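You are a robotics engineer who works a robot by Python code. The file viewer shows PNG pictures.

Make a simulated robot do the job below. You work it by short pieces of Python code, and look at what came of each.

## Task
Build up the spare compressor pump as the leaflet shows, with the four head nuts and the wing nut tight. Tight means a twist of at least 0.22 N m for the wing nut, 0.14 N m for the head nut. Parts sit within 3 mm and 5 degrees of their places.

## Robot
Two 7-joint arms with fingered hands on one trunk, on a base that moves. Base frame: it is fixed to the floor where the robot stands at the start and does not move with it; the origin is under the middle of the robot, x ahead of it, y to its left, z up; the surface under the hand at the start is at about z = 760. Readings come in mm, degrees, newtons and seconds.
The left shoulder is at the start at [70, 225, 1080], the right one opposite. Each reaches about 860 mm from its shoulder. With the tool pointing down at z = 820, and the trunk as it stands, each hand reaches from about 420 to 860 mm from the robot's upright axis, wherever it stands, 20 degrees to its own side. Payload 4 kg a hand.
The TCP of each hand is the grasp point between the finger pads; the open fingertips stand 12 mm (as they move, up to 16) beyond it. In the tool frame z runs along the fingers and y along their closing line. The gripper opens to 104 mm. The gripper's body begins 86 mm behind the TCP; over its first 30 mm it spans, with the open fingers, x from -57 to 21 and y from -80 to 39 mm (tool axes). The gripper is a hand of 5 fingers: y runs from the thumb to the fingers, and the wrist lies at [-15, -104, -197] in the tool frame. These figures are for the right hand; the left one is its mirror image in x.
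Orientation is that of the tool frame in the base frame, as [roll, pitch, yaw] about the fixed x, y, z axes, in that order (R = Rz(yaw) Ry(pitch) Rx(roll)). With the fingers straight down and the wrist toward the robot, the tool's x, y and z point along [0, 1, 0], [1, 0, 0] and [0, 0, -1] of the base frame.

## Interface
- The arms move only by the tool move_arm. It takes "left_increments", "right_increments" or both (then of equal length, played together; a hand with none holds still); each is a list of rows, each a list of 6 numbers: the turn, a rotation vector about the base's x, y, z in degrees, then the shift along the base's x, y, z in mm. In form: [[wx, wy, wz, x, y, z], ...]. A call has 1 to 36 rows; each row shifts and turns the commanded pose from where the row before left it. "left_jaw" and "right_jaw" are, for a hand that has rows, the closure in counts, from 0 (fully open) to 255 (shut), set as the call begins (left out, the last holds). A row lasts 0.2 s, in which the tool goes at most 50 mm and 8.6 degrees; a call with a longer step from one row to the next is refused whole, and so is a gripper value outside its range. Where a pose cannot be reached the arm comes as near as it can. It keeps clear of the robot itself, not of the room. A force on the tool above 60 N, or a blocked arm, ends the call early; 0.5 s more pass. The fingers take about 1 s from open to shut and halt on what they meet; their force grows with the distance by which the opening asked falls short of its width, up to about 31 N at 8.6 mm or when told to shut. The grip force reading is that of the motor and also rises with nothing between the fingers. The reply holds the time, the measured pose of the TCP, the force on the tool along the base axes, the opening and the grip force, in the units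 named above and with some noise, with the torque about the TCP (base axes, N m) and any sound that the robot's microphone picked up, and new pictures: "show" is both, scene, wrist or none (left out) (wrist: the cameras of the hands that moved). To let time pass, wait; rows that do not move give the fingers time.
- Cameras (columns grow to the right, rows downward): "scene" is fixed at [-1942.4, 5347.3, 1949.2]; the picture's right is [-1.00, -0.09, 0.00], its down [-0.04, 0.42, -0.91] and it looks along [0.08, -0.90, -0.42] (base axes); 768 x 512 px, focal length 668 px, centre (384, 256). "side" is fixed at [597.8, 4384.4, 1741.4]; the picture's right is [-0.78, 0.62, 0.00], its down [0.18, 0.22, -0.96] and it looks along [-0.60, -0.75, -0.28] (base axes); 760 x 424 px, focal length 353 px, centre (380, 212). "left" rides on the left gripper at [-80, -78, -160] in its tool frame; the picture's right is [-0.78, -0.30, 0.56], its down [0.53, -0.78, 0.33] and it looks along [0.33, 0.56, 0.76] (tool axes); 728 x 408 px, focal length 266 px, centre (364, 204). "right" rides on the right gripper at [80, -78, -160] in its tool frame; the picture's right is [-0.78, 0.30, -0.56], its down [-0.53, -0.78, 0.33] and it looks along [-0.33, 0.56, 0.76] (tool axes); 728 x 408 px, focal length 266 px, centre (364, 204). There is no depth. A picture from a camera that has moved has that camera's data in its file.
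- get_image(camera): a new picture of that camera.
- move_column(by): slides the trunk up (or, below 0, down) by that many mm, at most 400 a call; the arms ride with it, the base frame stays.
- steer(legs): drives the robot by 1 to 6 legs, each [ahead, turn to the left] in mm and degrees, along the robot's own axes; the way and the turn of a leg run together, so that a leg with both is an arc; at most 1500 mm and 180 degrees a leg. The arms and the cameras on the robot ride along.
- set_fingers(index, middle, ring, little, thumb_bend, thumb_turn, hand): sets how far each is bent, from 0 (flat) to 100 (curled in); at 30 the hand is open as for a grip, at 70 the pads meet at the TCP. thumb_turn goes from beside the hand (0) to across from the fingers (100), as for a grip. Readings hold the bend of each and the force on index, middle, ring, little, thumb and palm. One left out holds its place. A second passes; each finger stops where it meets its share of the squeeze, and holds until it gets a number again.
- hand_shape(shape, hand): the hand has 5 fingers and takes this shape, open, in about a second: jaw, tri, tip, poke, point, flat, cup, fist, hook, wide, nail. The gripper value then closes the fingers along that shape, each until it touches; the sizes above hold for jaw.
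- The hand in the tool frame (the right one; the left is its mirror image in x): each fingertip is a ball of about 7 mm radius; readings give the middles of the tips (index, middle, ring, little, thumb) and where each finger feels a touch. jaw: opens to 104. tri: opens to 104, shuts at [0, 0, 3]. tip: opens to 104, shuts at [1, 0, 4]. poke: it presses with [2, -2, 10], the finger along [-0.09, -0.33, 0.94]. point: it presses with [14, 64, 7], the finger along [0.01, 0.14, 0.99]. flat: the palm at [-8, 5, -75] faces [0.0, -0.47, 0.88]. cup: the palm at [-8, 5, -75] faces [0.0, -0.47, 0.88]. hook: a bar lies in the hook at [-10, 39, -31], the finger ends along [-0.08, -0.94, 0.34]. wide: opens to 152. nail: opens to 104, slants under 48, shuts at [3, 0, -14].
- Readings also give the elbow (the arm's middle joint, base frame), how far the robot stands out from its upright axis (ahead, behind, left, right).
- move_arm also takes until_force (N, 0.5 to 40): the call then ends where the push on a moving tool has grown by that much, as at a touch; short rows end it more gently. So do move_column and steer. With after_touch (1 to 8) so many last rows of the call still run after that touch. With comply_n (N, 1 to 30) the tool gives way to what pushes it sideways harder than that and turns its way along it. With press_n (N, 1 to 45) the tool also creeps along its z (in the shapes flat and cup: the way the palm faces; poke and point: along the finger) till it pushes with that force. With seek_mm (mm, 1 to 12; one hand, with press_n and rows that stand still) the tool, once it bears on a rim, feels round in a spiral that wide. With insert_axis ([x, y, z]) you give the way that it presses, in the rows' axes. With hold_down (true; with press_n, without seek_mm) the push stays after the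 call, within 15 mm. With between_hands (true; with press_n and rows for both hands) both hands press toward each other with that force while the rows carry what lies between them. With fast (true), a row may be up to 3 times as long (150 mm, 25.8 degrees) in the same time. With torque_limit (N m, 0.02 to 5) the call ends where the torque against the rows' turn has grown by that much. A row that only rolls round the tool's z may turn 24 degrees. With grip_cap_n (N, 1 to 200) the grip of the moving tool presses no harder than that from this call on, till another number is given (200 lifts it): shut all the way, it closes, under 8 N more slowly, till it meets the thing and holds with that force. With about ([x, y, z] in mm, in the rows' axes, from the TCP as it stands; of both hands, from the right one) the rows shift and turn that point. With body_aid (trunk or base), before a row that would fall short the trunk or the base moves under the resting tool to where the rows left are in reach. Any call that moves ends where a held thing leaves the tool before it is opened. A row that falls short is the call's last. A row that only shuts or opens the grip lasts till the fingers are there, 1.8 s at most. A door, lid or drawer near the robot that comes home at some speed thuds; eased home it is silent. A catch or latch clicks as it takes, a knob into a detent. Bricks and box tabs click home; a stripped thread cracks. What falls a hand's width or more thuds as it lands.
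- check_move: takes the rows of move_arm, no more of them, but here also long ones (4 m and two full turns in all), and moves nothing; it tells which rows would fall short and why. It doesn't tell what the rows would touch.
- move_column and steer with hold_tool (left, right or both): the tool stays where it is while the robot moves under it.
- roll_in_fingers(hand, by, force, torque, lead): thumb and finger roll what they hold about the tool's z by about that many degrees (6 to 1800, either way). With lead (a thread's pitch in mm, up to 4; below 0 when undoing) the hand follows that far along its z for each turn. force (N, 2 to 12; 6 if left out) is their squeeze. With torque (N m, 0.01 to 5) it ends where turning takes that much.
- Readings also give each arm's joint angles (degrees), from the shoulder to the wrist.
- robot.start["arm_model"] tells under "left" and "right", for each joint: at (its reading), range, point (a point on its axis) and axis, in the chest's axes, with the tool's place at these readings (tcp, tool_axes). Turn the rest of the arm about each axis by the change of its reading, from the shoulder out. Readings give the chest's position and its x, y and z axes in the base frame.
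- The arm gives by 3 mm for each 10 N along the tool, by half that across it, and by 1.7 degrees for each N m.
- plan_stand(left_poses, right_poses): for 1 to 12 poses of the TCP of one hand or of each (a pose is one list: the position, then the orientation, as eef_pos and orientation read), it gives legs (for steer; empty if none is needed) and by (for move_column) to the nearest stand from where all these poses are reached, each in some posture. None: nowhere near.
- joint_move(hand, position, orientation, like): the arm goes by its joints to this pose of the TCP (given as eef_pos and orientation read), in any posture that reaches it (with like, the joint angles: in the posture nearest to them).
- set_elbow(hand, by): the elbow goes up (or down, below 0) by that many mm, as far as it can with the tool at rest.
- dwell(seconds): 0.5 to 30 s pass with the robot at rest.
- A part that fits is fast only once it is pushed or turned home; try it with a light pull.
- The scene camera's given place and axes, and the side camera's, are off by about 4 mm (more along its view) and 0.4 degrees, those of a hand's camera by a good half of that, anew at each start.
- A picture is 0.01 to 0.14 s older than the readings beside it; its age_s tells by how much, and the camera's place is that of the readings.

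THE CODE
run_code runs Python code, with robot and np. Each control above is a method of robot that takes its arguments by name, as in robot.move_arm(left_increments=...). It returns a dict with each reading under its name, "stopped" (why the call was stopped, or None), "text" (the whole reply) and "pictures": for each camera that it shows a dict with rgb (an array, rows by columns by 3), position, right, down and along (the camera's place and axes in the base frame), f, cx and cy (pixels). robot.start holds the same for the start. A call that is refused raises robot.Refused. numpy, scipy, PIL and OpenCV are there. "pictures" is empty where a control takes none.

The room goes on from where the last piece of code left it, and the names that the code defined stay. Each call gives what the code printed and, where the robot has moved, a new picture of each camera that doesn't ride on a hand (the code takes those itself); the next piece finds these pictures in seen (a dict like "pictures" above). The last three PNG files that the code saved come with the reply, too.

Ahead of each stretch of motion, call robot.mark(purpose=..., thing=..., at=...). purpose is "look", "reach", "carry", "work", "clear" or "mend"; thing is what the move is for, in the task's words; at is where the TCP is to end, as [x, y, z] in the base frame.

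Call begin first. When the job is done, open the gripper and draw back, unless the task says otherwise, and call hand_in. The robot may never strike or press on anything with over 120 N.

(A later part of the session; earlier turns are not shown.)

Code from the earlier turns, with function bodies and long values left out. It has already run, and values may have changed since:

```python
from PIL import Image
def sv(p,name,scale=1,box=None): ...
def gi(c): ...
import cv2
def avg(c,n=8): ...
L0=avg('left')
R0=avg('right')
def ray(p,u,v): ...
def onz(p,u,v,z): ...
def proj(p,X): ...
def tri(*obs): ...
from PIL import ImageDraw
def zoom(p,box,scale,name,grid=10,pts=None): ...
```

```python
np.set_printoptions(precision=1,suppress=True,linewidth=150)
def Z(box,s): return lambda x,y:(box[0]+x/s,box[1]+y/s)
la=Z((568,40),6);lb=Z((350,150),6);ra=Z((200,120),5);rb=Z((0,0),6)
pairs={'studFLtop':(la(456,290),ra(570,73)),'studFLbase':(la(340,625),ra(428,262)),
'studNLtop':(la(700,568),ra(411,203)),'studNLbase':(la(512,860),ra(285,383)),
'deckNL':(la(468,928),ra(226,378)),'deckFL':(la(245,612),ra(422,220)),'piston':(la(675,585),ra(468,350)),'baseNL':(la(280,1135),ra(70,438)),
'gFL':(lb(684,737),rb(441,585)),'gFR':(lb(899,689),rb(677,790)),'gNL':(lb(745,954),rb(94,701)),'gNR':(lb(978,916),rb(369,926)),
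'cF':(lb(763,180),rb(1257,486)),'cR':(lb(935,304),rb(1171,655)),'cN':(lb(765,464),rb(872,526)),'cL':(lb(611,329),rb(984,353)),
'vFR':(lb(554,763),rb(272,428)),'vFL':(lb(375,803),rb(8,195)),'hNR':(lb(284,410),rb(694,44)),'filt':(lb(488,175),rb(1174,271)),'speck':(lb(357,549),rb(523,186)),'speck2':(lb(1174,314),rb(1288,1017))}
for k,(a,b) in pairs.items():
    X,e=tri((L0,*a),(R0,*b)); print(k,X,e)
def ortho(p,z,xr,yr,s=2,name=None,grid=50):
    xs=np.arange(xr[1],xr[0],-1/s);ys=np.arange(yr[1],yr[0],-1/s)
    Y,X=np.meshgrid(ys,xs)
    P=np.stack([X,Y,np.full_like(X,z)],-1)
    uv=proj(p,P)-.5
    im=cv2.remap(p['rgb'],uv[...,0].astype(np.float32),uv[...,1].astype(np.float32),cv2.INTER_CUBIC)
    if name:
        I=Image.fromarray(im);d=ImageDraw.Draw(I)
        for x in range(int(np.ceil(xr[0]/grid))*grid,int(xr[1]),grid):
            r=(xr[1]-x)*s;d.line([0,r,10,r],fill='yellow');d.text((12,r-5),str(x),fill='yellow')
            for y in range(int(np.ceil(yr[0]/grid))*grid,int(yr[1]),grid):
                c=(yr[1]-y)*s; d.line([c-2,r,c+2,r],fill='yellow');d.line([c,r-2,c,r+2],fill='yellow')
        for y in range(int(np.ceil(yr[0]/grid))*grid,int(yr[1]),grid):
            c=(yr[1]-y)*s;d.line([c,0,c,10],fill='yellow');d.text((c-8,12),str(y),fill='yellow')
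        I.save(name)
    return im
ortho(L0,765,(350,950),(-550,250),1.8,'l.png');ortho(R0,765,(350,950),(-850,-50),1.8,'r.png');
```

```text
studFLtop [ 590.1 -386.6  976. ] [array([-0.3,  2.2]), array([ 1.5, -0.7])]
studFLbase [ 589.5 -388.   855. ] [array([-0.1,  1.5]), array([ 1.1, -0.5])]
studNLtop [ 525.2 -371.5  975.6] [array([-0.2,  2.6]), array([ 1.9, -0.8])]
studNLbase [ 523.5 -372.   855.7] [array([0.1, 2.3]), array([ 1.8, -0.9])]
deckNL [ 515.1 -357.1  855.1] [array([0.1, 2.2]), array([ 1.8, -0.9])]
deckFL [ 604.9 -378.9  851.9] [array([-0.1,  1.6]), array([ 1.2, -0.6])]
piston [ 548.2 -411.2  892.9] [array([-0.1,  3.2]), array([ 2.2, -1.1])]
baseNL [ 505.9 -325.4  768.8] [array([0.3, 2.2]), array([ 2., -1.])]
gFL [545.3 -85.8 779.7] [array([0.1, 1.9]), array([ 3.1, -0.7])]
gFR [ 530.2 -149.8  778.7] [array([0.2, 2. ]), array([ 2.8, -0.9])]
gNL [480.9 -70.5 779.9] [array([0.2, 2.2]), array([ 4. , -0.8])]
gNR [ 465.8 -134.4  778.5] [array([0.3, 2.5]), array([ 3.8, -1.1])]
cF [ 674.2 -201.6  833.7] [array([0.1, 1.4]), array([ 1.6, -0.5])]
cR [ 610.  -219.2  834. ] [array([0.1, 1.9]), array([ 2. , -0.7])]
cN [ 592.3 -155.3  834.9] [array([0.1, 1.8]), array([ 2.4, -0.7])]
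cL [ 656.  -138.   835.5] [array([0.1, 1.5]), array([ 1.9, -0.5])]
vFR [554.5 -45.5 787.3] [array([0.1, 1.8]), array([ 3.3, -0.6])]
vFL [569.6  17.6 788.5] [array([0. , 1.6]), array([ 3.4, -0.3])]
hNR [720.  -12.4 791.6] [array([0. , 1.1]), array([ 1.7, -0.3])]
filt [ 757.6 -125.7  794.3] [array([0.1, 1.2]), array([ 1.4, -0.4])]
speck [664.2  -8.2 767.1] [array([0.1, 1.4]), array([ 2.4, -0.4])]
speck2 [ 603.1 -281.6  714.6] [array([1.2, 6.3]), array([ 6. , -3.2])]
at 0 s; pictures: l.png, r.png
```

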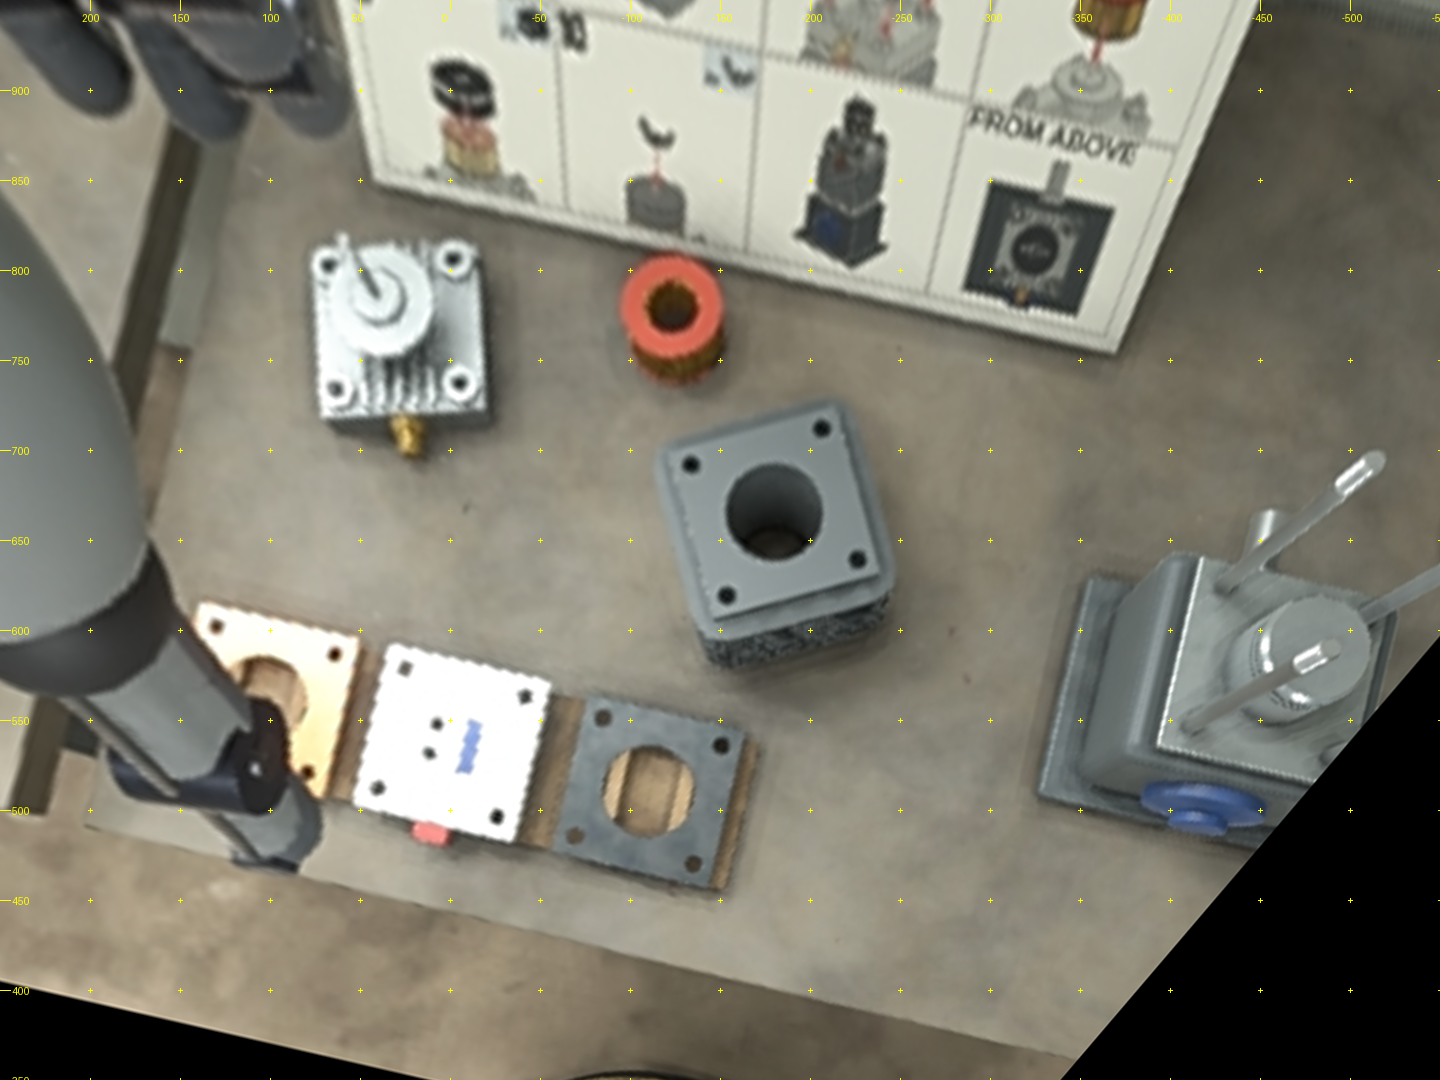

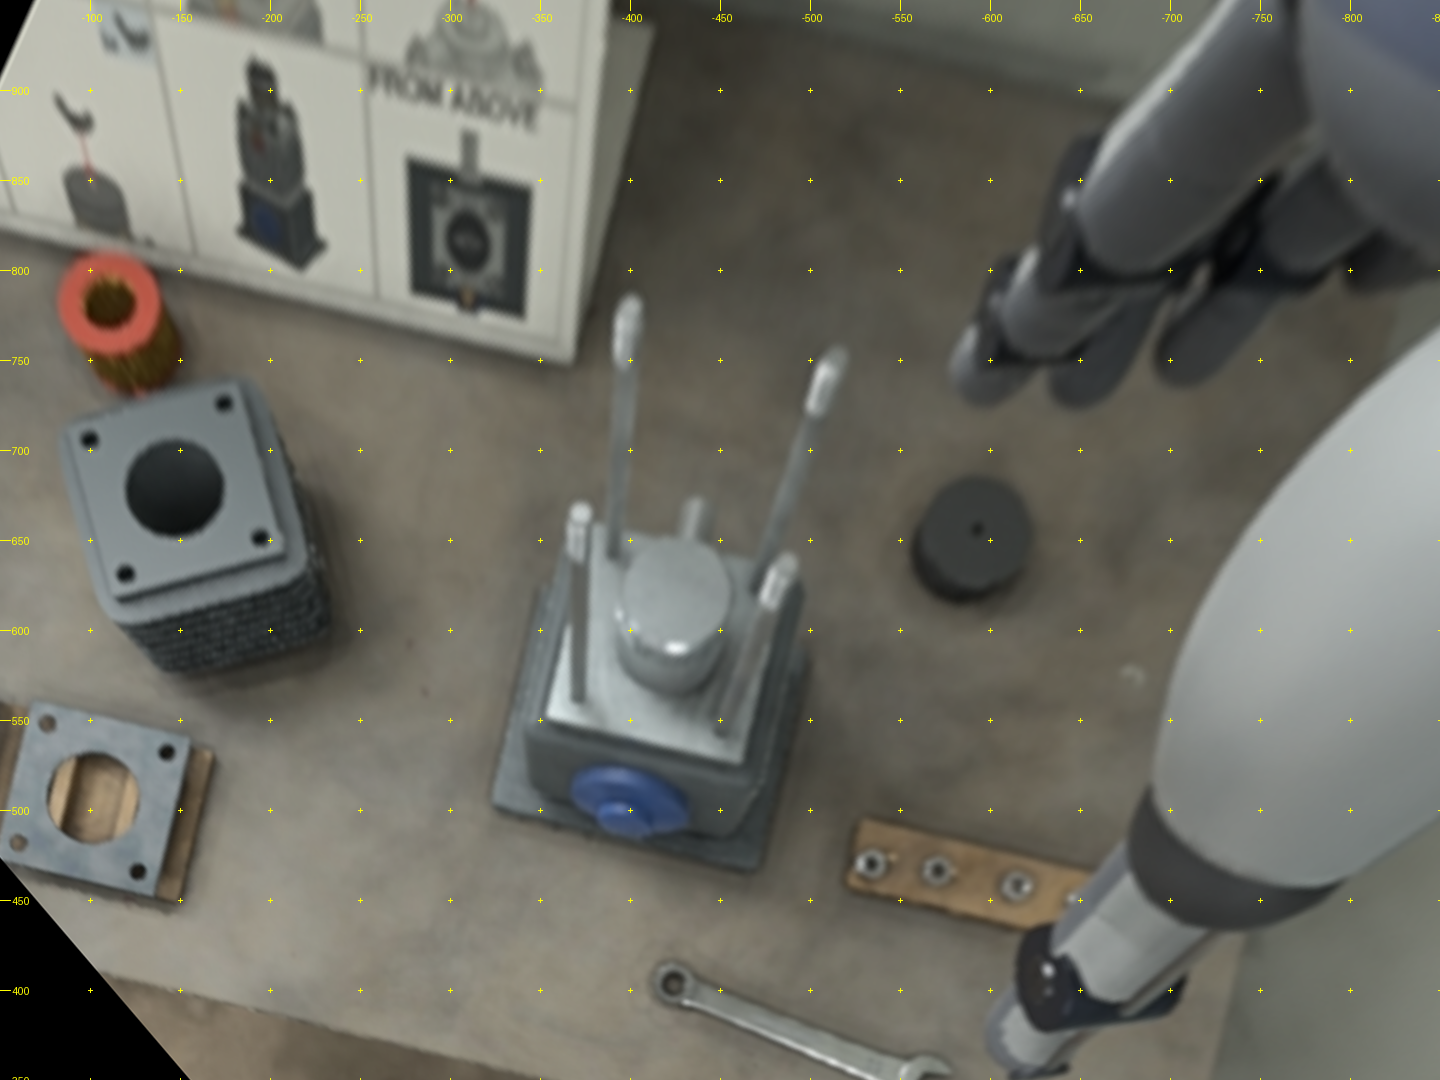

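```python
from scipy.spatial.transform import Rotation as Rot
from scipy.optimize import least_squares
def Rz(a): return Rot.from_euler('z',a,degrees=True).as_matrix()
Rdown=np.array([[0,1,0],[1,0,0],[0,0,-1.]])
def Rpsi(psi): return Rz(psi)@Rdown
def rpy(R): return Rot.from_matrix(R).as_euler('xyz',degrees=True)
def Rrpy(o): return Rot.from_euler('xyz',o,degrees=True).as_matrix()
AM=robot.start['arm_model']
def fk(h,q):
    m=AM[h];R=np.eye(3);t=np.zeros(3);pts=[]
    for i in range(7):
        p=np.array(m['point'][i]);a=np.array(m['axis'][i]);a=a/np.linalg.norm(a)
        pts.append(R@p+t)
        Ri=Rot.from_rotvec(a*np.radians(q[i]-m['at'][i])).as_matrix()
        t=t+R@(p-Ri@p);R=R@Ri
    return R@np.array(m['tcp'])+t,R@np.array(m['tool_axes']).T,np.array(pts)
def ik(h,pos,R,q0,w=0.02):
    rg=np.array(AM[h]['range']);mid=rg.mean(1);half=(rg[:,1]-rg[:,0])/2
    def f(q):
        p,Rq,_=fk(h,q)
        return np.r_[p-pos,Rot.from_matrix(Rq@R.T).as_rotvec()*300,w*(q-q0),2*((q-mid)/half)**4]
    s=least_squares(f,np.clip(q0,rg[:,0]+1,rg[:,1]-1),bounds=(rg[:,0],rg[:,1]))
    return s.x,np.linalg.norm(s.fun[:6]),np.min(np.minimum(s.x-rg[:,0],rg[:,1]-s.x))
Lp=[('gask',505,-110,779,-13),('gask_up',505,-110,1000,-13),('pump0',549,-412,1000,-13),('pump0d',549,-412,920,-13),('cyl',633,-178,825,15),('valve',530,-7,783,-13),('valve90',530,-7,783,-103),('cop',552,96,779,-13),('head',753,20,778,-87),('pump90',549,-412,1010,-103),('pump90d',549,-412,945,-103),('filt',757,-126,780,-30)]
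Rp=[('nut',465,-530,775,-13),('wing',440,-690,775,-30),('cover',630,-580,780,-30),('pumpR',549,-412,970,0),('pumpR45',549,-412,970,32),('pumpR-58',549,-412,970,-58),('pumpRtop',549,-412,1060,0)]
def test(th,d,zc):
    b=Rz(th/2)@np.array([d,0,0]) if False else Rz(th)@np.array([d,0,0]);b[2]=zc
    print('--',th,d,zc)
    for h,PP in (('left',Lp),('right',Rp)):
        q=np.array(AM[h]['at'])
        for n,x,y,z,ps in PP:
            P=Rz(-th)@(np.array([x,y,z])-b)
            q,e,mg=ik(h,P,Rpsi(ps-th),q)
            el=Rz(th)@fk(h,q)[2][3]+b
            print(h[0],n.ljust(9),np.round(q),'err %.1f margin %.0f'%(e,mg),np.round(el))
test(-22,90,1150)
# room corner / walls
for uv in [(600,244),(728,220)]:
    d=ray(R0,*uv);print(d/np.linalg.norm(d[:2]))
```

```text
-- -22 90 1150
l gask      [  82.   28. -119.  125. -150.   85.  -59.] err 0.0 margin 14 [ 559.  170. 1099.]
l gask_up   [ 115.   33. -104.  134. -110.   88.  -69.] err 0.0 margin 10 [ 537.  201. 1267.]
l pump0     [ 104.  -16. -100.   62. -109.   83.  -91.] err 0.0 margin 7 [ 475.  -65. 1221.]
l pump0d    [  94.  -16. -102.   63. -118.   80.  -87.] err 0.0 margin 7 [ 481.  -69. 1167.]
l cyl       [  91.   15. -114.   93. -124.   85.  -56.] err 0.0 margin 30 [ 558.   93. 1146.]
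l valve     [  78.   53. -117.  134. -160.   79.  -72.] err 0.1 margin 4 [ 519.  306. 1096.]
l valve90   [ 105.   50. -147.  122. -122.   11. -172.] err 46.3 margin 0 [ 525.  298. 1189.]
l cop       [  41.   78.  -80.  135. -164.   64.  -94.] err 0.7 margin 0 [ 409.  421. 1086.]
l head      [  93.   39. -147.   62. -164.  -39. -113.] err 51.0 margin 0 [ 551.  237. 1147.]
l pump90    [ 123.  -17. -147.   58. -164.  -43.  -62.] err 6.3 margin 0 [ 443.  -52. 1307.]
l pump90d   [ 117.  -17. -147.   60. -164.  -35.  -67.] err 11.2 margin 0 [ 459.  -55. 1277.]
l filt      [  94.   28. -130.   79. -123.   32. -107.] err 0.0 margin 17 [ 563.  167. 1157.]
r nut       [ 25.  57. -37. 104.  43. -56.  27.] err 0.0 margin 40 [  51. -553.  982.]
r wing      [ 27.  60. -32.  83.  51. -51.  22.] err 0.0 margin 61 [  45. -565. 1004.]
r cover     [ 51.  30. -43.  62.  33. -60.  29.] err 0.0 margin 53 [ 224. -499.  976.]
r pumpR     [ 62.  44. -50. 107.  58. -81.  28.] err 0.0 margin 34 [ 189. -556. 1047.]
r pumpR45   [ 64.  45. -49.  96.  81. -76. -12.] err 0.0 margin 39 [ 190. -559. 1054.]
r pumpR-58  [  89.   37.  -85.  105.   53. -102.   99.] err 0.0 margin 13 [ 252. -540. 1145.]
r pumpRtop  [ 93.  49. -74. 104.  76. -76.  33.] err 0.0 margin 39 [ 187. -575. 1166.]
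[ 0.5 -0.8 -0.2]
[ 0.5 -0.8 -0. ]
at 0 s; pictures: none, as the robot has not moved
```

```python
def ikm(h,pos,R,seeds):
    best=None
    for q0 in seeds:
        q,e,mg=ik(h,pos,R,np.array(q0,float),w=0.002)
        sc=mg-10*max(0,e-.5)
        if best is None or sc>best[0]: best=(sc,q,e,mg)
    return best[1:]
def test2(th,d,zc,h,PP,seeds,b=None):
    if b is None: b=Rz(th)@np.array([d,0,0])
    b=np.array([b[0],b[1],zc],float)
    print('--',h,th,d,zc,seeds[0])
    for n,x,y,z,ps in PP:
        P=Rz(-th)@(np.array([x,y,z])-b)
        q,e,mg=ikm(h,P,Rpsi(ps-th),seeds)
        el=Rz(th)@fk(h,q)[2][3]+b
        print(h[0],n.ljust(9),np.round(q),'err %.1f margin %.0f'%(e,mg),np.round(el))
sA=[[60,45,-50,100,60,-70,20],[90,20,-60,70,90,-60,0]]
sB=[[100,10,-90,80,-110,85,-90],[80,40,-60,100,-100,70,-150]]
test2(-28,80,1130,'left',Lp,sA)
test2(-28,80,1130,'left',Lp,sB)
RpAll=[(n,x,y,z,ps+180 if ps<-80 else ps) for n,x,y,z,ps in Lp]+Rp
test2(0,120,1100,'right',RpAll,sA)
```

```text
-- left -28 80 1130 [60, 45, -50, 100, 60, -70, 20]
l gask      [  68.   42. -101.  131.   25.  -94.  108.] err 0.0 margin 13 [ 544.  202. 1029.]
l gask_up   [ 122.   42. -107.  137.   74.  -88.  110.] err 0.0 margin 7 [ 531.  205. 1262.]
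l pump0     [105.  -6. -99.  69.  71. -86.  91.] err 0.0 margin 17 [ 492.  -66. 1213.]
l pump0d    [ 94.  -5. -98.  71.  59. -85.  94.] err 0.0 margin 18 [ 502.  -69. 1150.]
l cyl       [  89.   27. -107.   99.   53.  -91.  121.] err 0.0 margin 24 [ 567.  103. 1117.]
l valve     [ 45.  66. -79. 139.  18. -84.  92.] err 0.0 margin 5 [ 474.  336. 1026.]
l valve90   [ 28.  72. -48. 118.  92. -52. -44.] err 0.0 margin 26 [ 442.  370. 1033.]
l cop       [ 23.  89. -62. 138.  17. -60.  90.] err 0.0 margin 6 [ 409.  411. 1110.]
l head      [ 45.  54. -44.  70.  96. -67. -60.] err 0.0 margin 48 [497. 284. 995.]
l pump90    [ 91.   6. -76.  62.  96. -68. -20.] err 0.0 margin 29 [ 536.  -15. 1140.]
l pump90d   [ 84.   6. -76.  64.  91. -64. -21.] err 0.0 margin 29 [ 536.  -10. 1099.]
l filt      [ 57.  43. -67.  85.  42. -58.  43.] err 0.0 margin 57 [530. 213. 999.]
-- left -28 80 1130 [100, 10, -90, 80, -110, 85, -90]
l gask      [  84.   38. -118.  131. -149.   87.  -59.] err 0.0 margin 13 [ 564.  170. 1092.]
l gask_up   [ 123.   41. -108.  137. -105.   87.  -70.] err 0.0 margin 7 [ 529.  205. 1266.]
l pump0     [ 108.   -6. -102.   69. -106.   83.  -88.] err 0.0 margin 17 [ 488.  -67. 1225.]
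l pump0d    [  98.   -6. -104.   71. -115.   81.  -84.] err 0.0 margin 17 [ 498.  -72. 1171.]
l cyl       [  94.   25. -115.   99. -122.   86.  -55.] err 0.0 margin 29 [ 566.   92. 1145.]
l valve     [  63.   66.  -99.  139. -160.   81.  -80.] err 0.1 margin 4 [ 494.  325. 1060.]
l valve90   [ 107.   62. -147.  126. -124.   17. -172.] err 60.8 margin 0 [ 516.  305. 1163.]
l cop       [  -8.   88.  -30.  138. -163.   61.  -91.] err 0.1 margin 1 [ 405.  413. 1104.]
l head      [ 105.   57. -147.   97. -113.    5. -172.] err 109.6 margin 0 [ 531.  278. 1164.]
l pump90    [ 100.   12.  -92.   84.  -90.   52. -172.] err 72.3 margin 0 [ 546.   23. 1186.]
l pump90d   [ 100.   12. -103.   84.  -90.   42. -172.] err 66.7 margin 0 [ 546.   19. 1180.]
l filt      [  79.   45. -101.   85. -129.   46. -122.] err 0.0 margin 35 [ 555.  207. 1080.]
-- right 0 120 1100 [60, 45, -50, 100, 60, -70, 20]
r gask      [  81.   34. -111.  137.   33.  -97.  121.] err 0.0 margin 7 [ 469. -395. 1049.]
r gask_up   [ 130.   36. -104.  139.   84.  -87.  114.] err 0.0 margin 5 [ 408. -402. 1275.]
r pump0     [ 28. 106. -17. 126.  81. -65.  49.] err 0.0 margin 18 [ 167. -544. 1184.]
r pump0d    [ 45.  99. -45. 129.  66. -62.  54.] err 0.0 margin 15 [ 172. -553. 1137.]
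r cyl       [ 66.  56. -76. 120.  46. -67.  53.] err 0.0 margin 24 [ 377. -486. 1022.]
r valve     [  89.   12. -113.  122.   47.  -94.  129.] err 0.0 margin 21 [ 516. -275. 1086.]
r valve90   [ 56.  36. -74. 117.  65. -60.  -2.] err 0.0 margin 27 [ 423. -406.  952.]
r cop       [  85.   -4. -108.  102.   50.  -94.  124.] err 0.0 margin 19 [ 516. -184. 1067.]
r head      [ 71.   5. -69.  41.  97. -70. -67.] err 0.0 margin 28 [ 504. -237.  998.]
r pump90    [ 94.  83. -75.  93. 125. -91. -61.] err 0.0 margin 24 [ 247. -550. 1109.]
r pump90d   [ 67.  85. -58.  96. 123. -84. -66.] err 0.0 margin 31 [ 236. -552. 1093.]
r filt      [ 78.  24. -94.  83.  43. -82.  97.] err 0.0 margin 33 [ 492. -342. 1036.]
r nut       [ 37. 111. -79. 118.  40. -18.  64.] err 0.0 margin 26 [ 132. -540. 1182.]
r wing      [ 33. 110. -80.  93.  89. -10.  26.] err 0.0 margin 37 [ 141. -541. 1182.]
r cover     [ 42.  83. -58.  90.  56. -46.  51.] err 0.0 margin 54 [ 234. -551. 1066.]
r pumpR     [ 52. 101. -43. 125.  83. -62.  31.] err 0.0 margin 19 [ 161. -552. 1141.]
r pumpR45   [ 74.  97. -63. 114. 106. -64. -16.] err 0.0 margin 30 [ 171. -555. 1115.]
r pumpR-58  [ 115.   80. -103.  128.   64. -105.   99.] err 0.0 margin 10 [ 260. -547. 1128.]
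r pumpRtop  [ 29. 106.  -8. 119.  97. -68.  27.] err 0.0 margin 25 [ 165. -543. 1188.]
at 0 s; pictures: none, as the robot has not moved
```

```python
Lc=[('gask',505,-110,779,-13),('gask_up',515,-200,980,-13),('pump0',549,-412,1010,-13),('pump0d',549,-412,915,-13),('cyl',633,-178,825,15),('pump0u',549,-412,1060,-13),('valve',530,-7,783,-13),('cop',552,96,779,-13),('head',753,35,778,3),('filt',757,-126,780,-30)]
def score(th,d,zc):
    b=Rz(th)@np.array([d,0,0.]);b[2]=zc
    out=[]
    for n,x,y,z,ps in Lc:
        P=Rz(-th)@(np.array([x,y,z])-b)
        q,e,mg=ik('left',P,Rpsi(ps-th),np.array([100,20,-105,90,-120,85,-80.]),w=0.002)
        out.append(mg-10*max(0,e-.5))
    return np.round(out)
for th in (-15,-22,-30):
  for d in (0,40,80):
    for zc in (1080,1180):
        print(th,d,zc,score(th,d,zc))
```

```text
-15 0 1080 [  30.   31. -482. -422.   24. -545.   25.   23.   41.   15.]
-15 0 1180 [  18.   30. -421. -442.   21. -441.   11.    9.   36.   -5.]
-15 40 1080 [  27.   31. -340. -286.   26. -398.   18.   15.   36.   31.]
-15 40 1180 [  16.   30. -285. -301.   24. -303.    8.    5.   29.   29.]
-15 80 1080 [  21.   31. -228. -184.   28. -278.   10.    8.   33.   42.]
-15 80 1180 [  14.   29. -183. -195.   26. -197.    4.    0.   24.   40.]
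-22 0 1080 [  28.   35. -150.  -75.   33. -227.   20.   18.   37.   26.]
-22 0 1180 [ 16.  37. -73. -93.  32. -99.   8.   7.  32.  22.]
-22 40 1080 [ 21.  34.   1.   4.  31. -39.  12.  10.  33.  37.]
-22 40 1180 [13. 34.  4.  3. 35.  3.  4.  2. 26. 39.]
-22 80 1080 [14. 30.  6.  7. 29.  4.  5.  3. 30. 43.]
-22 80 1180 [ 11.  27.   7.   6.  32.   7.   0. -47.  21.  34.]
-30 0 1080 [22. 32. 10. 13. 31.  7. 14. 13. 34. 34.]
-30 0 1180 [13. 34. 13. 12. 36. 12.  5.  4. 28. 35.]
-30 40 1080 [14. 29. 16. 18. 29. 14.  6.  6. 31. 42.]
-30 40 1180 [10. 27. 18. 17. 33. 17.  0.  0. 23. 38.]
-30 80 1080 [  7.  22.  19.  20.  27.  18. -39.  -2.  28.  39.]
-30 80 1180 [  7.  19.  20.  19.  30.  20. -68. -13.  18.  30.]
at 0 s; pictures: none, as the robot has not moved
```

```python
CAM={'left':dict(t=np.array([-80,-78,-160.])),'right':dict(t=np.array([80,-78,-160.]))}
st=robot.start
for h,p in (('left',L0),('right',R0)):
    rr=[robot.get_image(camera=h) for _ in range(10)]
    print(rr[0].keys())
    break
def cam_from(h,pos,R):
    c=CAM[h];M=R@c['R']
    return dict(position=np.array(pos)+R@c['t'],right=M[:,0],down=M[:,1],along=M[:,2],f=266.1,cx=364.,cy=204.)
for h,p in (('left',L0),('right',R0)):
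    R=Rrpy(st[h+'_orientation']);M=np.stack([p['right'],p['down'],p['along']],1)
    U,_,Vt=np.linalg.svd(R.T@M);CAM[h]['R']=U@Vt
    print(h,R.T@(p['position']-st[h+'_eef_pos']),np.round(CAM[h]['R'].T,3).tolist())
PC=np.array([549,-412.]);PY=-13.3
def sq(c,yaw,z,a=33):
    return np.array([np.r_[c+ (Rz(yaw)[:2,:2]@[sx*a,sy*a]),z] for sx,sy in ((1,1),(1,-1),(-1,-1),(-1,1))])
pts=np.vstack([sq(PC,PY,975),sq(PC,PY,855),[[549,-412,1030]],[[465,-530,772],[435,-690,772]]])
for pos,ps in (((560,-650,980),45),((600,-650,970),55),((620,-640,960),65),((580,-640,960),65),((560,-640,970),60)):
    c=cam_from('right',pos,Rpsi(ps));print(pos,ps,c['position'],np.round(proj(c,pts)).tolist())
    P=Rz(30)@(np.array(pos)-[0,0,1080]);print(ikm('right',P,Rpsi(ps+30),sA))
```

```text
dict_keys(['stopped', 'text', 'taken', 'pictures'])
left [ -81.7  -76.4 -161.8] [[-0.777, -0.295, 0.557], [0.534, -0.777, 0.333], [0.335, 0.556, 0.761]]
right [  79.9  -75.2 -159.8] [[-0.776, 0.296, -0.557], [-0.533, -0.779, 0.33], [-0.336, 0.553, 0.762]]
(560, -650, 980) 45 [ 448.3 -648.6 1140. ] [[286.0, -18.0], [292.0, 34.0], [205.0, -3.0], [206.0, -61.0], [256.0, 71.0], [257.0, 114.0], [194.0, 99.0], [196.0, 52.0], [269.0, -87.0], [164.0, 211.0], [163.0, 366.0]]
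(array([ 95.9,  15.6, -58.2,   7.2,  93.8, -84.4, -81.4]), np.float64(88.91678519257057), np.float64(5.19469942722177))
(600, -650, 970) 55 [ 489.7 -668.  1130. ] [[296.0, -25.0], [290.0, 21.0], [199.0, -31.0], [218.0, -78.0], [262.0, 68.0], [255.0, 108.0], [190.0, 83.0], [204.0, 41.0], [274.0, -109.0], [140.0, 193.0], [93.0, 362.0]]
(array([ 95.2,  13.7, -65.2,   7.2, 101.2, -83.6, -89.2]), np.float64(126.39396095325164), np.float64(5.1821769217917435))
(620, -640, 960) 65 [ 514.5 -676.9 1120. ] [[326.0, -16.0], [310.0, 22.0], [228.0, -38.0], [257.0, -73.0], [284.0, 73.0], [269.0, 108.0], [209.0, 76.0], [232.0, 40.0], [309.0, -105.0], [142.0, 177.0], [48.0, 344.0]]
(array([ 94.5,  12. , -65.5,   7.2, 101.3, -85.7, -96.8]), np.float64(147.07225212682482), np.float64(5.178358301228979))
(580, -640, 960) 65 [ 474.5 -676.9 1120. ] [[361.0, 7.0], [351.0, 45.0], [282.0, -7.0], [302.0, -42.0], [313.0, 85.0], [301.0, 119.0], [249.0, 90.0], [266.0, 56.0], [358.0, -64.0], [185.0, 184.0], [113.0, 339.0]]
(array([ 95.3,  14. , -74.1,   7.2, 109.6, -89.3, -97.8]), np.float64(122.55213339505016), np.float64(5.185377198484454))
(560, -640, 970) 60 [ 451.7 -667.5 1130. ] [[354.0, 14.0], [348.0, 54.0], [281.0, 10.0], [295.0, -31.0], [309.0, 88.0], [301.0, 124.0], [249.0, 100.0], [261.0, 63.0], [352.0, -49.0], [194.0, 195.0], [146.0, 347.0]]
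(array([ 96. ,  15.1, -71.4,   7.2, 107.1, -89.9, -93.7]), np.float64(104.4222223171322), np.float64(5.186307431409632))
at 0 s; pictures: none, as the robot has not moved
```

```python
ps_=[gi('left') for _ in range(12)]
print(np.array([p['position'] for p in ps_]).std(0)*100,np.array([p['along'] for p in ps_]).std(0)*57.3*100)
print(robot.get_image(camera='left')['text'])
base=Rz(-15)@np.array([30,0,0.])+[0,0,1080]
T=np.array([549,-412,965.])
res=[]
for C in ([370,-600,1075],[390,-610,1070],[400,-620,1060]):
  C=np.array(C,float)
  for px in ((150,150),(180,110),(120,200)):
    dc=np.array([(px[0]-364)/266.1,(px[1]-204)/266.1,1]);dc/=np.linalg.norm(dc)
    dt=CAM['right']['R']@dc; dw=(T-C)/np.linalg.norm(T-C)
    R00=Rot.align_vectors([dw],[Rpsi(0)@dt])[0].as_matrix()@Rpsi(0)
    for ro in (-30,-15,0,15):
        R=Rot.from_rotvec(dw*np.radians(ro)).as_matrix()@R00
        pos=C-R@CAM['right']['t']
        q,e,mg=ik('right',Rz(30)@(pos-base),Rz(30)@R,np.array(sA[0],float),w=0.002)
        print(C,px,ro,'tcp',np.round(pos),'rot',np.round(Rot.from_matrix(R@Rpsi(0).T).as_rotvec(degrees=True)),np.round(q),'e %.1f mg %.0f'%(e,mg))
```

```text
[0. 0. 0.] [0. 0. 0.]
taken
[ 370. -600. 1075.] (150, 150) -30 tcp [ 552. -597. 1005.] rot [ 12. -41.  24.] [ 69.  27. -15.  42.  96. -73. -62.] e 0.0 mg 40
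[ 370. -600. 1075.] (150, 150) -15 tcp [ 537. -601.  975.] rot [ 21. -34.  13.] [ 65.  29. -18.  46.  95. -71. -46.] e 0.0 mg 44
[ 370. -600. 1075.] (150, 150) 0 tcp [ 518. -598.  947.] rot [ 29. -26.   3.] [ 62.  33. -22.  52.  94. -69. -29.] e 0.0 mg 46
[ 370. -600. 1075.] (150, 150) 15 tcp [ 494. -589.  925.] rot [ 37. -18.  -7.] [ 58.  38. -27.  59.  95. -68. -11.] e 0.0 mg 47
[ 370. -600. 1075.] (180, 110) -30 tcp [ 546. -601.  991.] rot [  7. -35.  27.] [ 72.  29. -23.  41.  97. -74. -65.] e 0.0 mg 39
[ 370. -600. 1075.] (180, 110) -15 tcp [ 529. -601.  961.] rot [ 17. -27.  18.] [ 69.  31. -27.  44.  97. -73. -50.] e 0.0 mg 42
[ 370. -600. 1075.] (180, 110) 0 tcp [ 506. -595.  936.] rot [ 26. -20.   8.] [ 66.  35. -31.  49.  98. -73. -34.] e 0.0 mg 42
[ 370. -600. 1075.] (180, 110) 15 tcp [ 481. -583.  916.] rot [ 34. -12.  -2.] [ 63.  39. -35.  55.  99. -73. -17.] e 0.0 mg 42
[ 370. -600. 1075.] (120, 200) -30 tcp [ 558. -594. 1023.] rot [ 18. -48.  20.] [ 66.  24.  -6.  43.  96. -72. -60.] e 0.0 mg 41
[ 370. -600. 1075.] (120, 200) -15 tcp [ 546. -601.  991.] rot [ 26. -40.   9.] [ 62.  27.  -9.  49.  93. -68. -43.] e 0.0 mg 47
[ 370. -600. 1075.] (120, 200) 0 tcp [ 529. -602.  961.] rot [ 33. -33.  -2.] [ 57.  31. -13.  56.  91. -65. -25.] e 0.0 mg 50
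[ 370. -600. 1075.] (120, 200) 15 tcp [ 507. -596.  936.] rot [ 40. -24. -13.] [ 53.  36. -18.  63.  89. -63.  -5.] e 0.0 mg 52
[ 390. -610. 1070.] (150, 150) -30 tcp [ 569. -593.  994.] rot [ 16. -39.  26.] [ 79.  21. -14.  21.  94. -78. -72.] e 0.1 mg 19
[ 390. -610. 1070.] (150, 150) -15 tcp [ 553. -596.  964.] rot [ 24. -31.  16.] [ 73.  25. -19.  30.  95. -75. -54.] e 0.0 mg 28
[ 390. -610. 1070.] (150, 150) 0 tcp [ 532. -594.  937.] rot [ 32. -23.   5.] [ 68.  29. -24.  39.  96. -73. -35.] e 0.0 mg 37
[ 390. -610. 1070.] (150, 150) 15 tcp [ 507. -585.  916.] rot [ 40. -15.  -5.] [ 63.  34. -29.  48.  97. -72. -16.] e 0.0 mg 43
[ 390. -610. 1070.] (180, 110) -30 tcp [ 563. -596.  980.] rot [ 11. -33.  30.] [ 82.  21. -20.  17.  93. -80. -76.] e 0.1 mg 15
[ 390. -610. 1070.] (180, 110) -15 tcp [ 544. -597.  951.] rot [ 20. -25.  20.] [ 77.  25. -27.  25.  96. -79. -59.] e 0.0 mg 23
[ 390. -610. 1070.] (180, 110) 0 tcp [ 521. -591.  927.] rot [ 29. -17.  11.] [ 73.  29. -33.  34.  98. -78. -41.] e 0.0 mg 32
[ 390. -610. 1070.] (180, 110) 15 tcp [ 495. -580.  908.] rot [37. -9.  1.] [ 69.  34. -38.  42. 101. -78. -23.] e 0.0 mg 37
[ 390. -610. 1070.] (120, 200) -30 tcp [ 575. -590. 1011.] rot [ 22. -46.  22.] [ 75.  20.  -6.  24.  94. -76. -68.] e 0.0 mg 22
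[ 390. -610. 1070.] (120, 200) -15 tcp [ 562. -597.  979.] rot [ 29. -38.  11.] [ 69.  23. -10.  35.  94. -72. -49.] e 0.0 mg 33
[ 390. -610. 1070.] (120, 200) 0 tcp [ 544. -597.  950.] rot [ 36. -29.  -1.] [ 63.  28. -15.  44.  92. -69. -29.] e 0.0 mg 42
[ 390. -610. 1070.] (120, 200) 15 tcp [ 520. -592.  926.] rot [ 43. -21. -12.] [ 58.  33. -21.  53.  92. -67. -10.] e 0.0 mg 48
[ 400. -620. 1060.] (150, 150) -30 tcp [ 578. -592.  985.] rot [ 20. -39.  27.] [ 84.  18.  -4.   7.  86. -80. -78.] e 10.1 mg 5
[ 400. -620. 1060.] (150, 150) -15 tcp [ 562. -594.  954.] rot [ 28. -31.  17.] [ 82.  19.  -7.   8.  84. -79. -65.] e 3.5 mg 6
[ 400. -620. 1060.] (150, 150) 0 tcp [ 541. -591.  928.] rot [ 35. -22.   7.] [ 73.  25. -22.  25.  95. -77. -42.] e 0.0 mg 23
[ 400. -620. 1060.] (150, 150) 15 tcp [ 515. -582.  907.] rot [ 43. -13.  -3.] [ 67.  30. -29.  38.  98. -76. -22.] e 0.0 mg 36
[ 400. -620. 1060.] (180, 110) -30 tcp [ 572. -595.  971.] rot [ 14. -34.  31.] [ 85.  19. -12.   7.  86. -82. -81.] e 11.9 mg 5
[ 400. -620. 1060.] (180, 110) -15 tcp [ 553. -595.  942.] rot [ 23. -25.  22.] [ 83.  20. -15.   8.  85. -82. -68.] e 7.8 mg 6
[ 400. -620. 1060.] (180, 110) 0 tcp [ 530. -589.  918.] rot [ 32. -17.  13.] [ 81.  22. -24.  11.  90. -83. -53.] e 0.6 mg 9
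[ 400. -620. 1060.] (180, 110) 15 tcp [ 503. -578.  900.] rot [40. -8.  3.] [ 72.  29. -37.  30. 101. -82. -30.] e 0.0 mg 28
[ 400. -620. 1060.] (120, 200) -30 tcp [ 583. -590. 1000.] rot [ 26. -45.  22.] [ 82.  18.   6.   8.  84. -79. -75.] e 7.8 mg 6
[ 400. -620. 1060.] (120, 200) -15 tcp [ 571. -595.  969.] rot [ 33. -37.  12.] [ 77.  20.  -4.  16.  89. -76. -58.] e 0.1 mg 14
[ 400. -620. 1060.] (120, 200) 0 tcp [ 552. -595.  940.] rot [ 40. -28.   1.] [ 67.  25. -14.  34.  93. -72. -35.] e 0.0 mg 32
[ 400. -620. 1060.] (120, 200) 15 tcp [ 528. -589.  916.] rot [ 46. -19. -10.] [ 61.  30. -21.  45.  93. -70. -14.] e 0.0 mg 43
at 0 s; pictures: none, as the robot has not moved
```

```python
for h in ('left','right'):
    q,e,mg=ik(h,Rz(30)@(np.array(st[h+'_eef_pos'])-base),Rpsi(30),np.array(AM[h]['at']),w=0.002);print(h,np.round(q),e,mg)
S={}
LOG=[]
def upd(r,show=False):
    global S
    S=r;LOG.append({k:v for k,v in r.items() if k not in('pictures','text','arm_model')})
    if show: print(r['text'])
    elif r.get('stopped'): print('STOPPED:',r['stopped'])
    return r
robot.mark(purpose='reach',thing='base gasket',at=[499,-99,1164])
r=upd(robot.steer(legs=[[30,-30]],hold_tool='both'),True)
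L1=avg('left');R1=avg('right')
sv(L1,'l.png',2);sv(R1,'r.png',2)
for h,p in (('left',L1),('right',R1)):
    R=Rrpy(S[h+'_orientation']);M=np.stack([p['right'],p['down'],p['along']],1)
    print(h,R.T@(p['position']-S[h+'_eef_pos']),Rot.from_matrix((R.T@M)@CAM[h]['R'].T).as_rotvec(degrees=True)*10)
```

```text
left [ 147.   34. -106.  107.  -78.   99.  -87.] 0.009999807345952301 15.696890679600145
right [-40. 133.  61.  98. 113. -60.  15.] 0.013671987692629855 14.45266232612218
time: 5.2
left_eef_pos: [499.8, -97.9, 1165.1]
left_orientation: [-179.9, 0.1, 89.9]
left_contact_force: [0.0, -0.7, 0.7]
left_torque: [-0.01, 0.01, 0.01]
left_grip_width: 103.6
left_grip_force: 0.1
left_shape: jaw
left_bend: [30.0, 30.0, 30.0, 30.0, 30.0, 97.0]
left_finger forces: [0.0, 0.1, 0.0, 0.1, 0.0, 0.1]
left_fingertips: [[-5.3, 58.5, 3.1], [10.8, 59.1, 4.4], [28.3, 60.4, -0.2], [44.0, 57.7, -19.3], [0.0, -59.2, 2.6]]
left_joint angles: [128.6, 35.9, -82.4, 106.6, -88.5, 115.4, -85.4]
left_elbow: [478.8, 197.3, 1256.9]
right_eef_pos: [405.6, -446.8, 1102.0]
right_orientation: [-179.8, 0.1, 90.2]
right_contact_force: [-0.4, 0.3, 0.0]
right_torque: [0.03, -0.01, 0.04]
right_grip_width: 103.5
right_grip_force: 0.0
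right_shape: jaw
right_bend: [30.0, 30.0, 30.0, 30.0, 30.0, 97.0]
right_finger forces: [0.0, 0.0, 0.0, 0.0, 0.0, 0.0]
right_fingertips: [[6.1, 58.0, 3.3], [-10.7, 58.3, 4.1], [-27.3, 58.6, 0.4], [-42.8, 57.1, -18.9], [0.0, -59.0, 2.1]]
right_joint angles: [-27.0, 140.7, 40.4, 97.4, 129.2, -49.4, 6.9]
right_elbow: [-7.3, -475.7, 1304.7]
trunk travel left (down, up): [-575.0, 365.0]
robot x, y, heading: [26.8, -2.4, -30.1]
stands out: [628.0, 270.0, 468.0, 505.0]
chest position: [27.4, -6.5, 1081.2]
chest axes: [[0.8664, -0.4994, 0.0], [0.4994, 0.8664, 0.0001], [-0.0001, -0.0001, 1.0]]
left [ -81.7  -78.2 -160.1] [0.2 0.6 0.9]
right [  82.5  -76.4 -160. ] [-1.7  1.  -2.3]
at 5 s; pictures: scene, side, l.png, r.png
```

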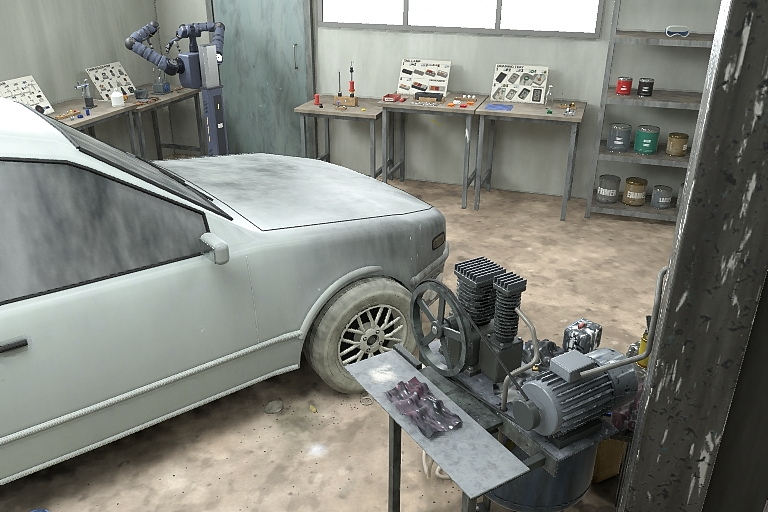

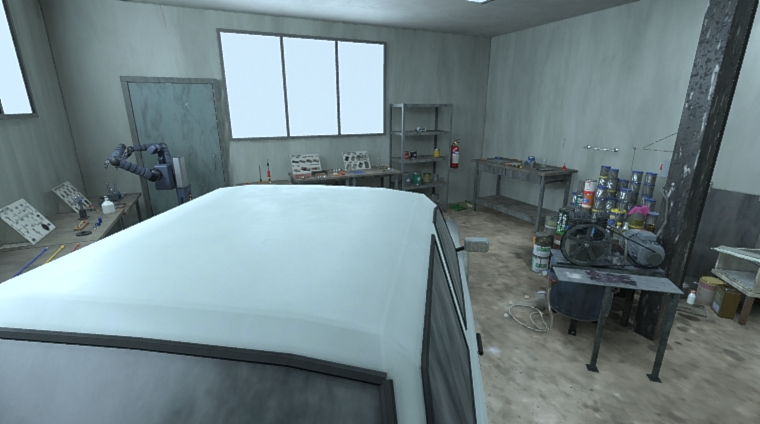

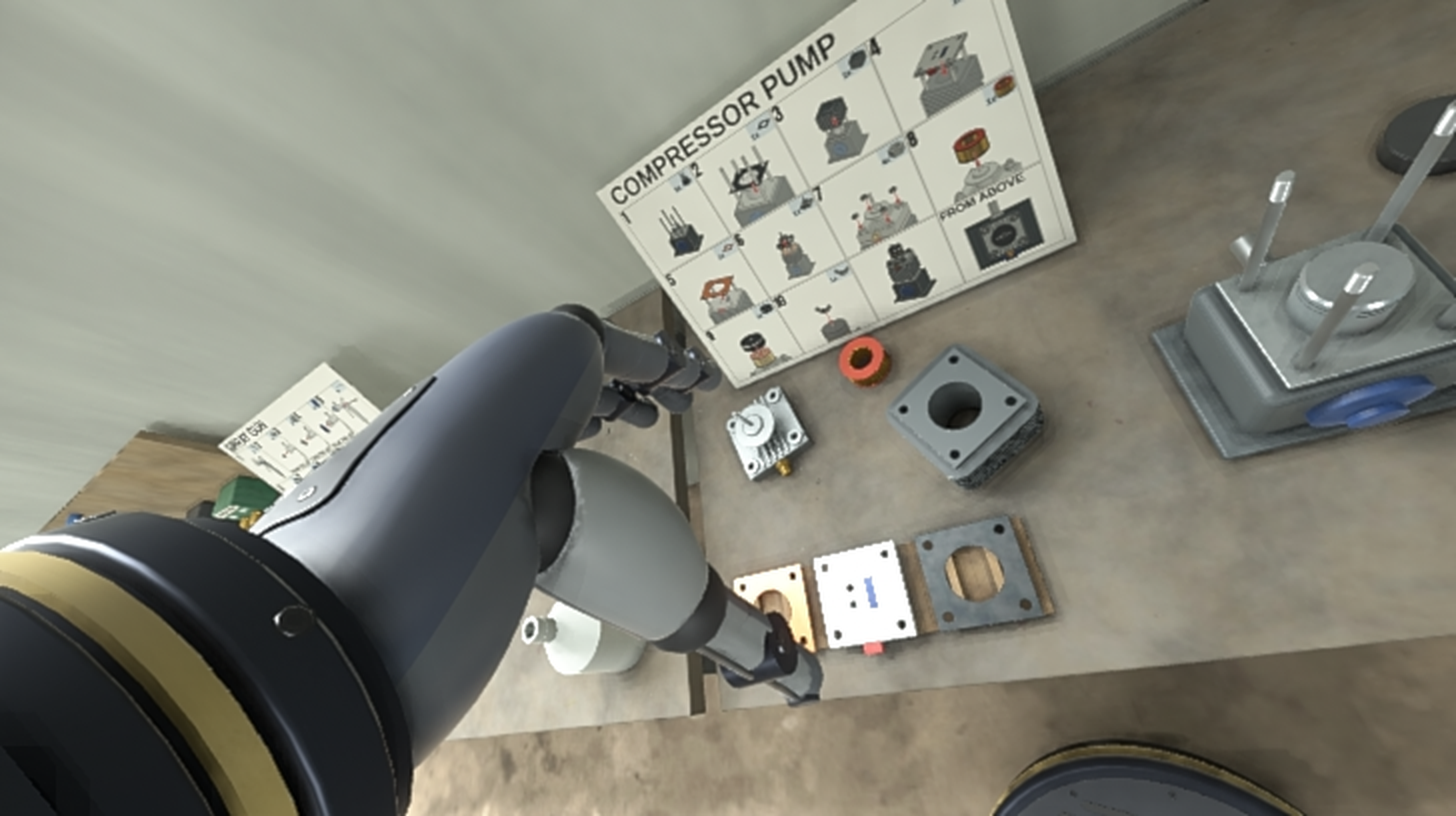

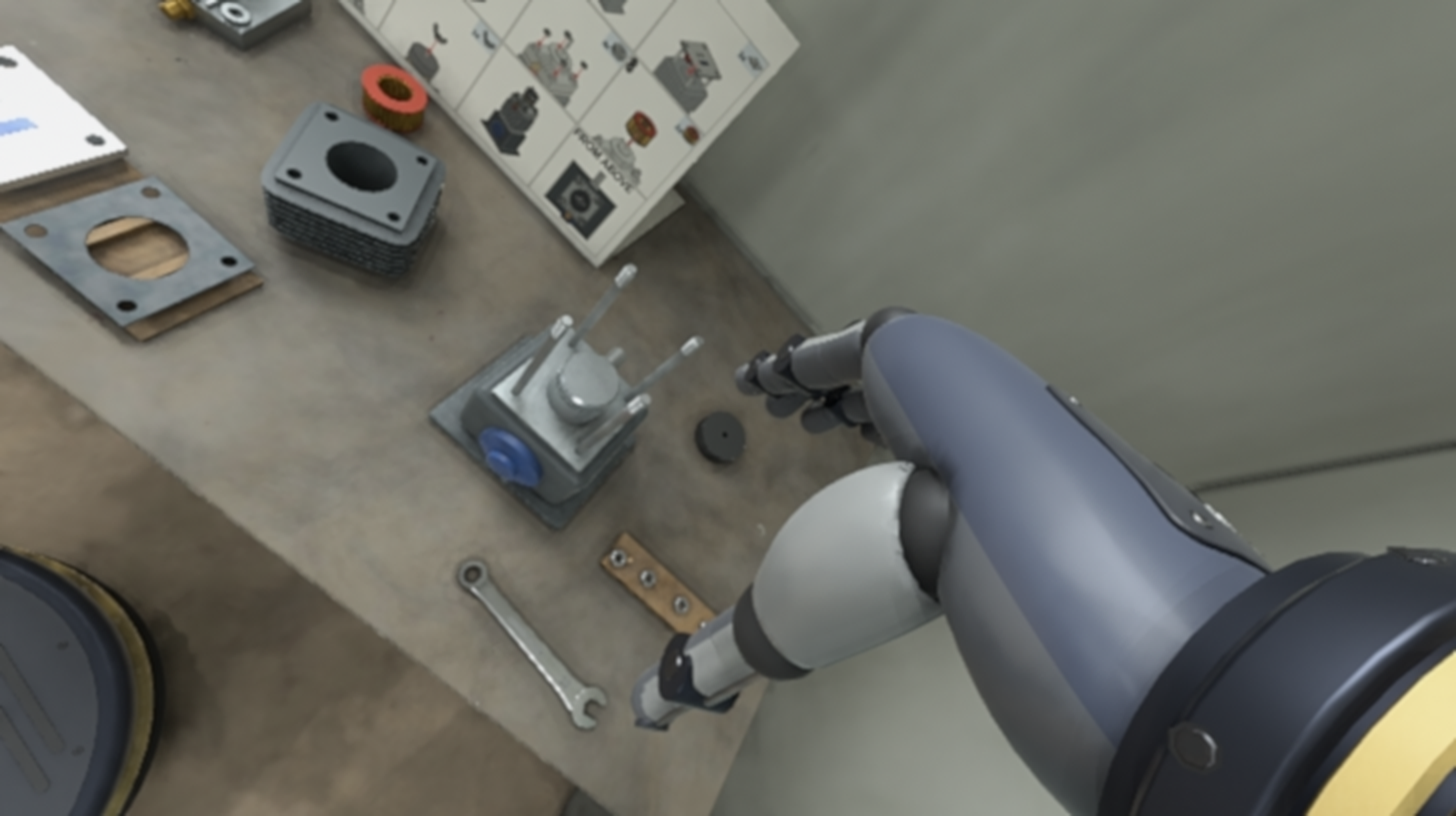

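```python
def gray(p): return cv2.cvtColor(p['rgb'],cv2.COLOR_RGB2GRAY)
for a,b,idx in ((L0,L1,0),(R0,R1,1)):
    print(b['position']-a['position'],Rot.align_vectors([b['right'],b['down'],b['along']],[a['right'],a['down'],a['along']])[0].as_rotvec(degrees=True)*100)
    for k in ('studFLtop','studNLtop','gFL','gNR','cF','cN','hNR','filt'):
        X,_=tri((L0,*pairs[k][0]),(R0,*pairs[k][1]))
        uv=np.array(pairs[k][idx],np.float32)
        n,s_,e=cv2.calcOpticalFlowPyrLK(gray(a),gray(b),(uv-.5).reshape(1,1,2),None,winSize=(15,15),maxLevel=1)
        print(k,np.round(n.ravel()+.5-uv,2).tolist(),np.round(proj(b,X)-proj(a,X),2).tolist())
print(L1['position'].tolist(),L1['along'].tolist())
```

```text
[-0.8  1.6  0. ] [ -3.7  11.7 -19.4]
studFLtop [-0.9399999976158142, -0.15000000596046448] [-0.91, -1.72]
studNLtop [-1.090000033378601, -0.550000011920929] [-0.87, -2.1]
gFL [-0.20999999344348907, -0.4099999964237213] [-0.07, -0.97]
gNR [-0.3199999928474426, -0.7099999785423279] [-0.01, -1.26]
cF [-0.46000000834465027, -0.14000000059604645] [-0.38, -0.96]
cN [-0.3700000047683716, -0.3199999928474426] [-0.19, -1.05]
hNR [-0.3199999928474426, -0.15000000596046448] [-0.26, -0.6]
filt [-0.41999998688697815, -0.05999999865889549] [-0.39, -0.71]
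[-1.   2.9  0.7] [ 0.3 12.7 33.1]
studFLtop [1.149999976158142, 0.03999999910593033] [3.04, 1.34]
studNLtop [1.1100000143051147, -0.09000000357627869] [3.38, 1.15]
gFL [1.7699999809265137, -1.2699999809265137] [5.46, 0.62]
gNR [1.8300000429153442, -1.3700000047683716] [5.44, 0.11]
cF [1.440000057220459, -0.7400000095367432] [3.75, 1.07]
cN [1.7200000286102295, -0.9300000071525574] [4.64, 0.96]
hNR [2.0199999809265137, -1.1399999856948853] [5.18, 1.42]
filt [1.7300000190734863, -0.7699999809265137] [3.9, 1.18]
[421.69999999999993, -179.20000000000002, 1325.5] [0.5554, 0.3323, -0.7622999999999999]
at 5 s; pictures: none, as the robot has not moved
```

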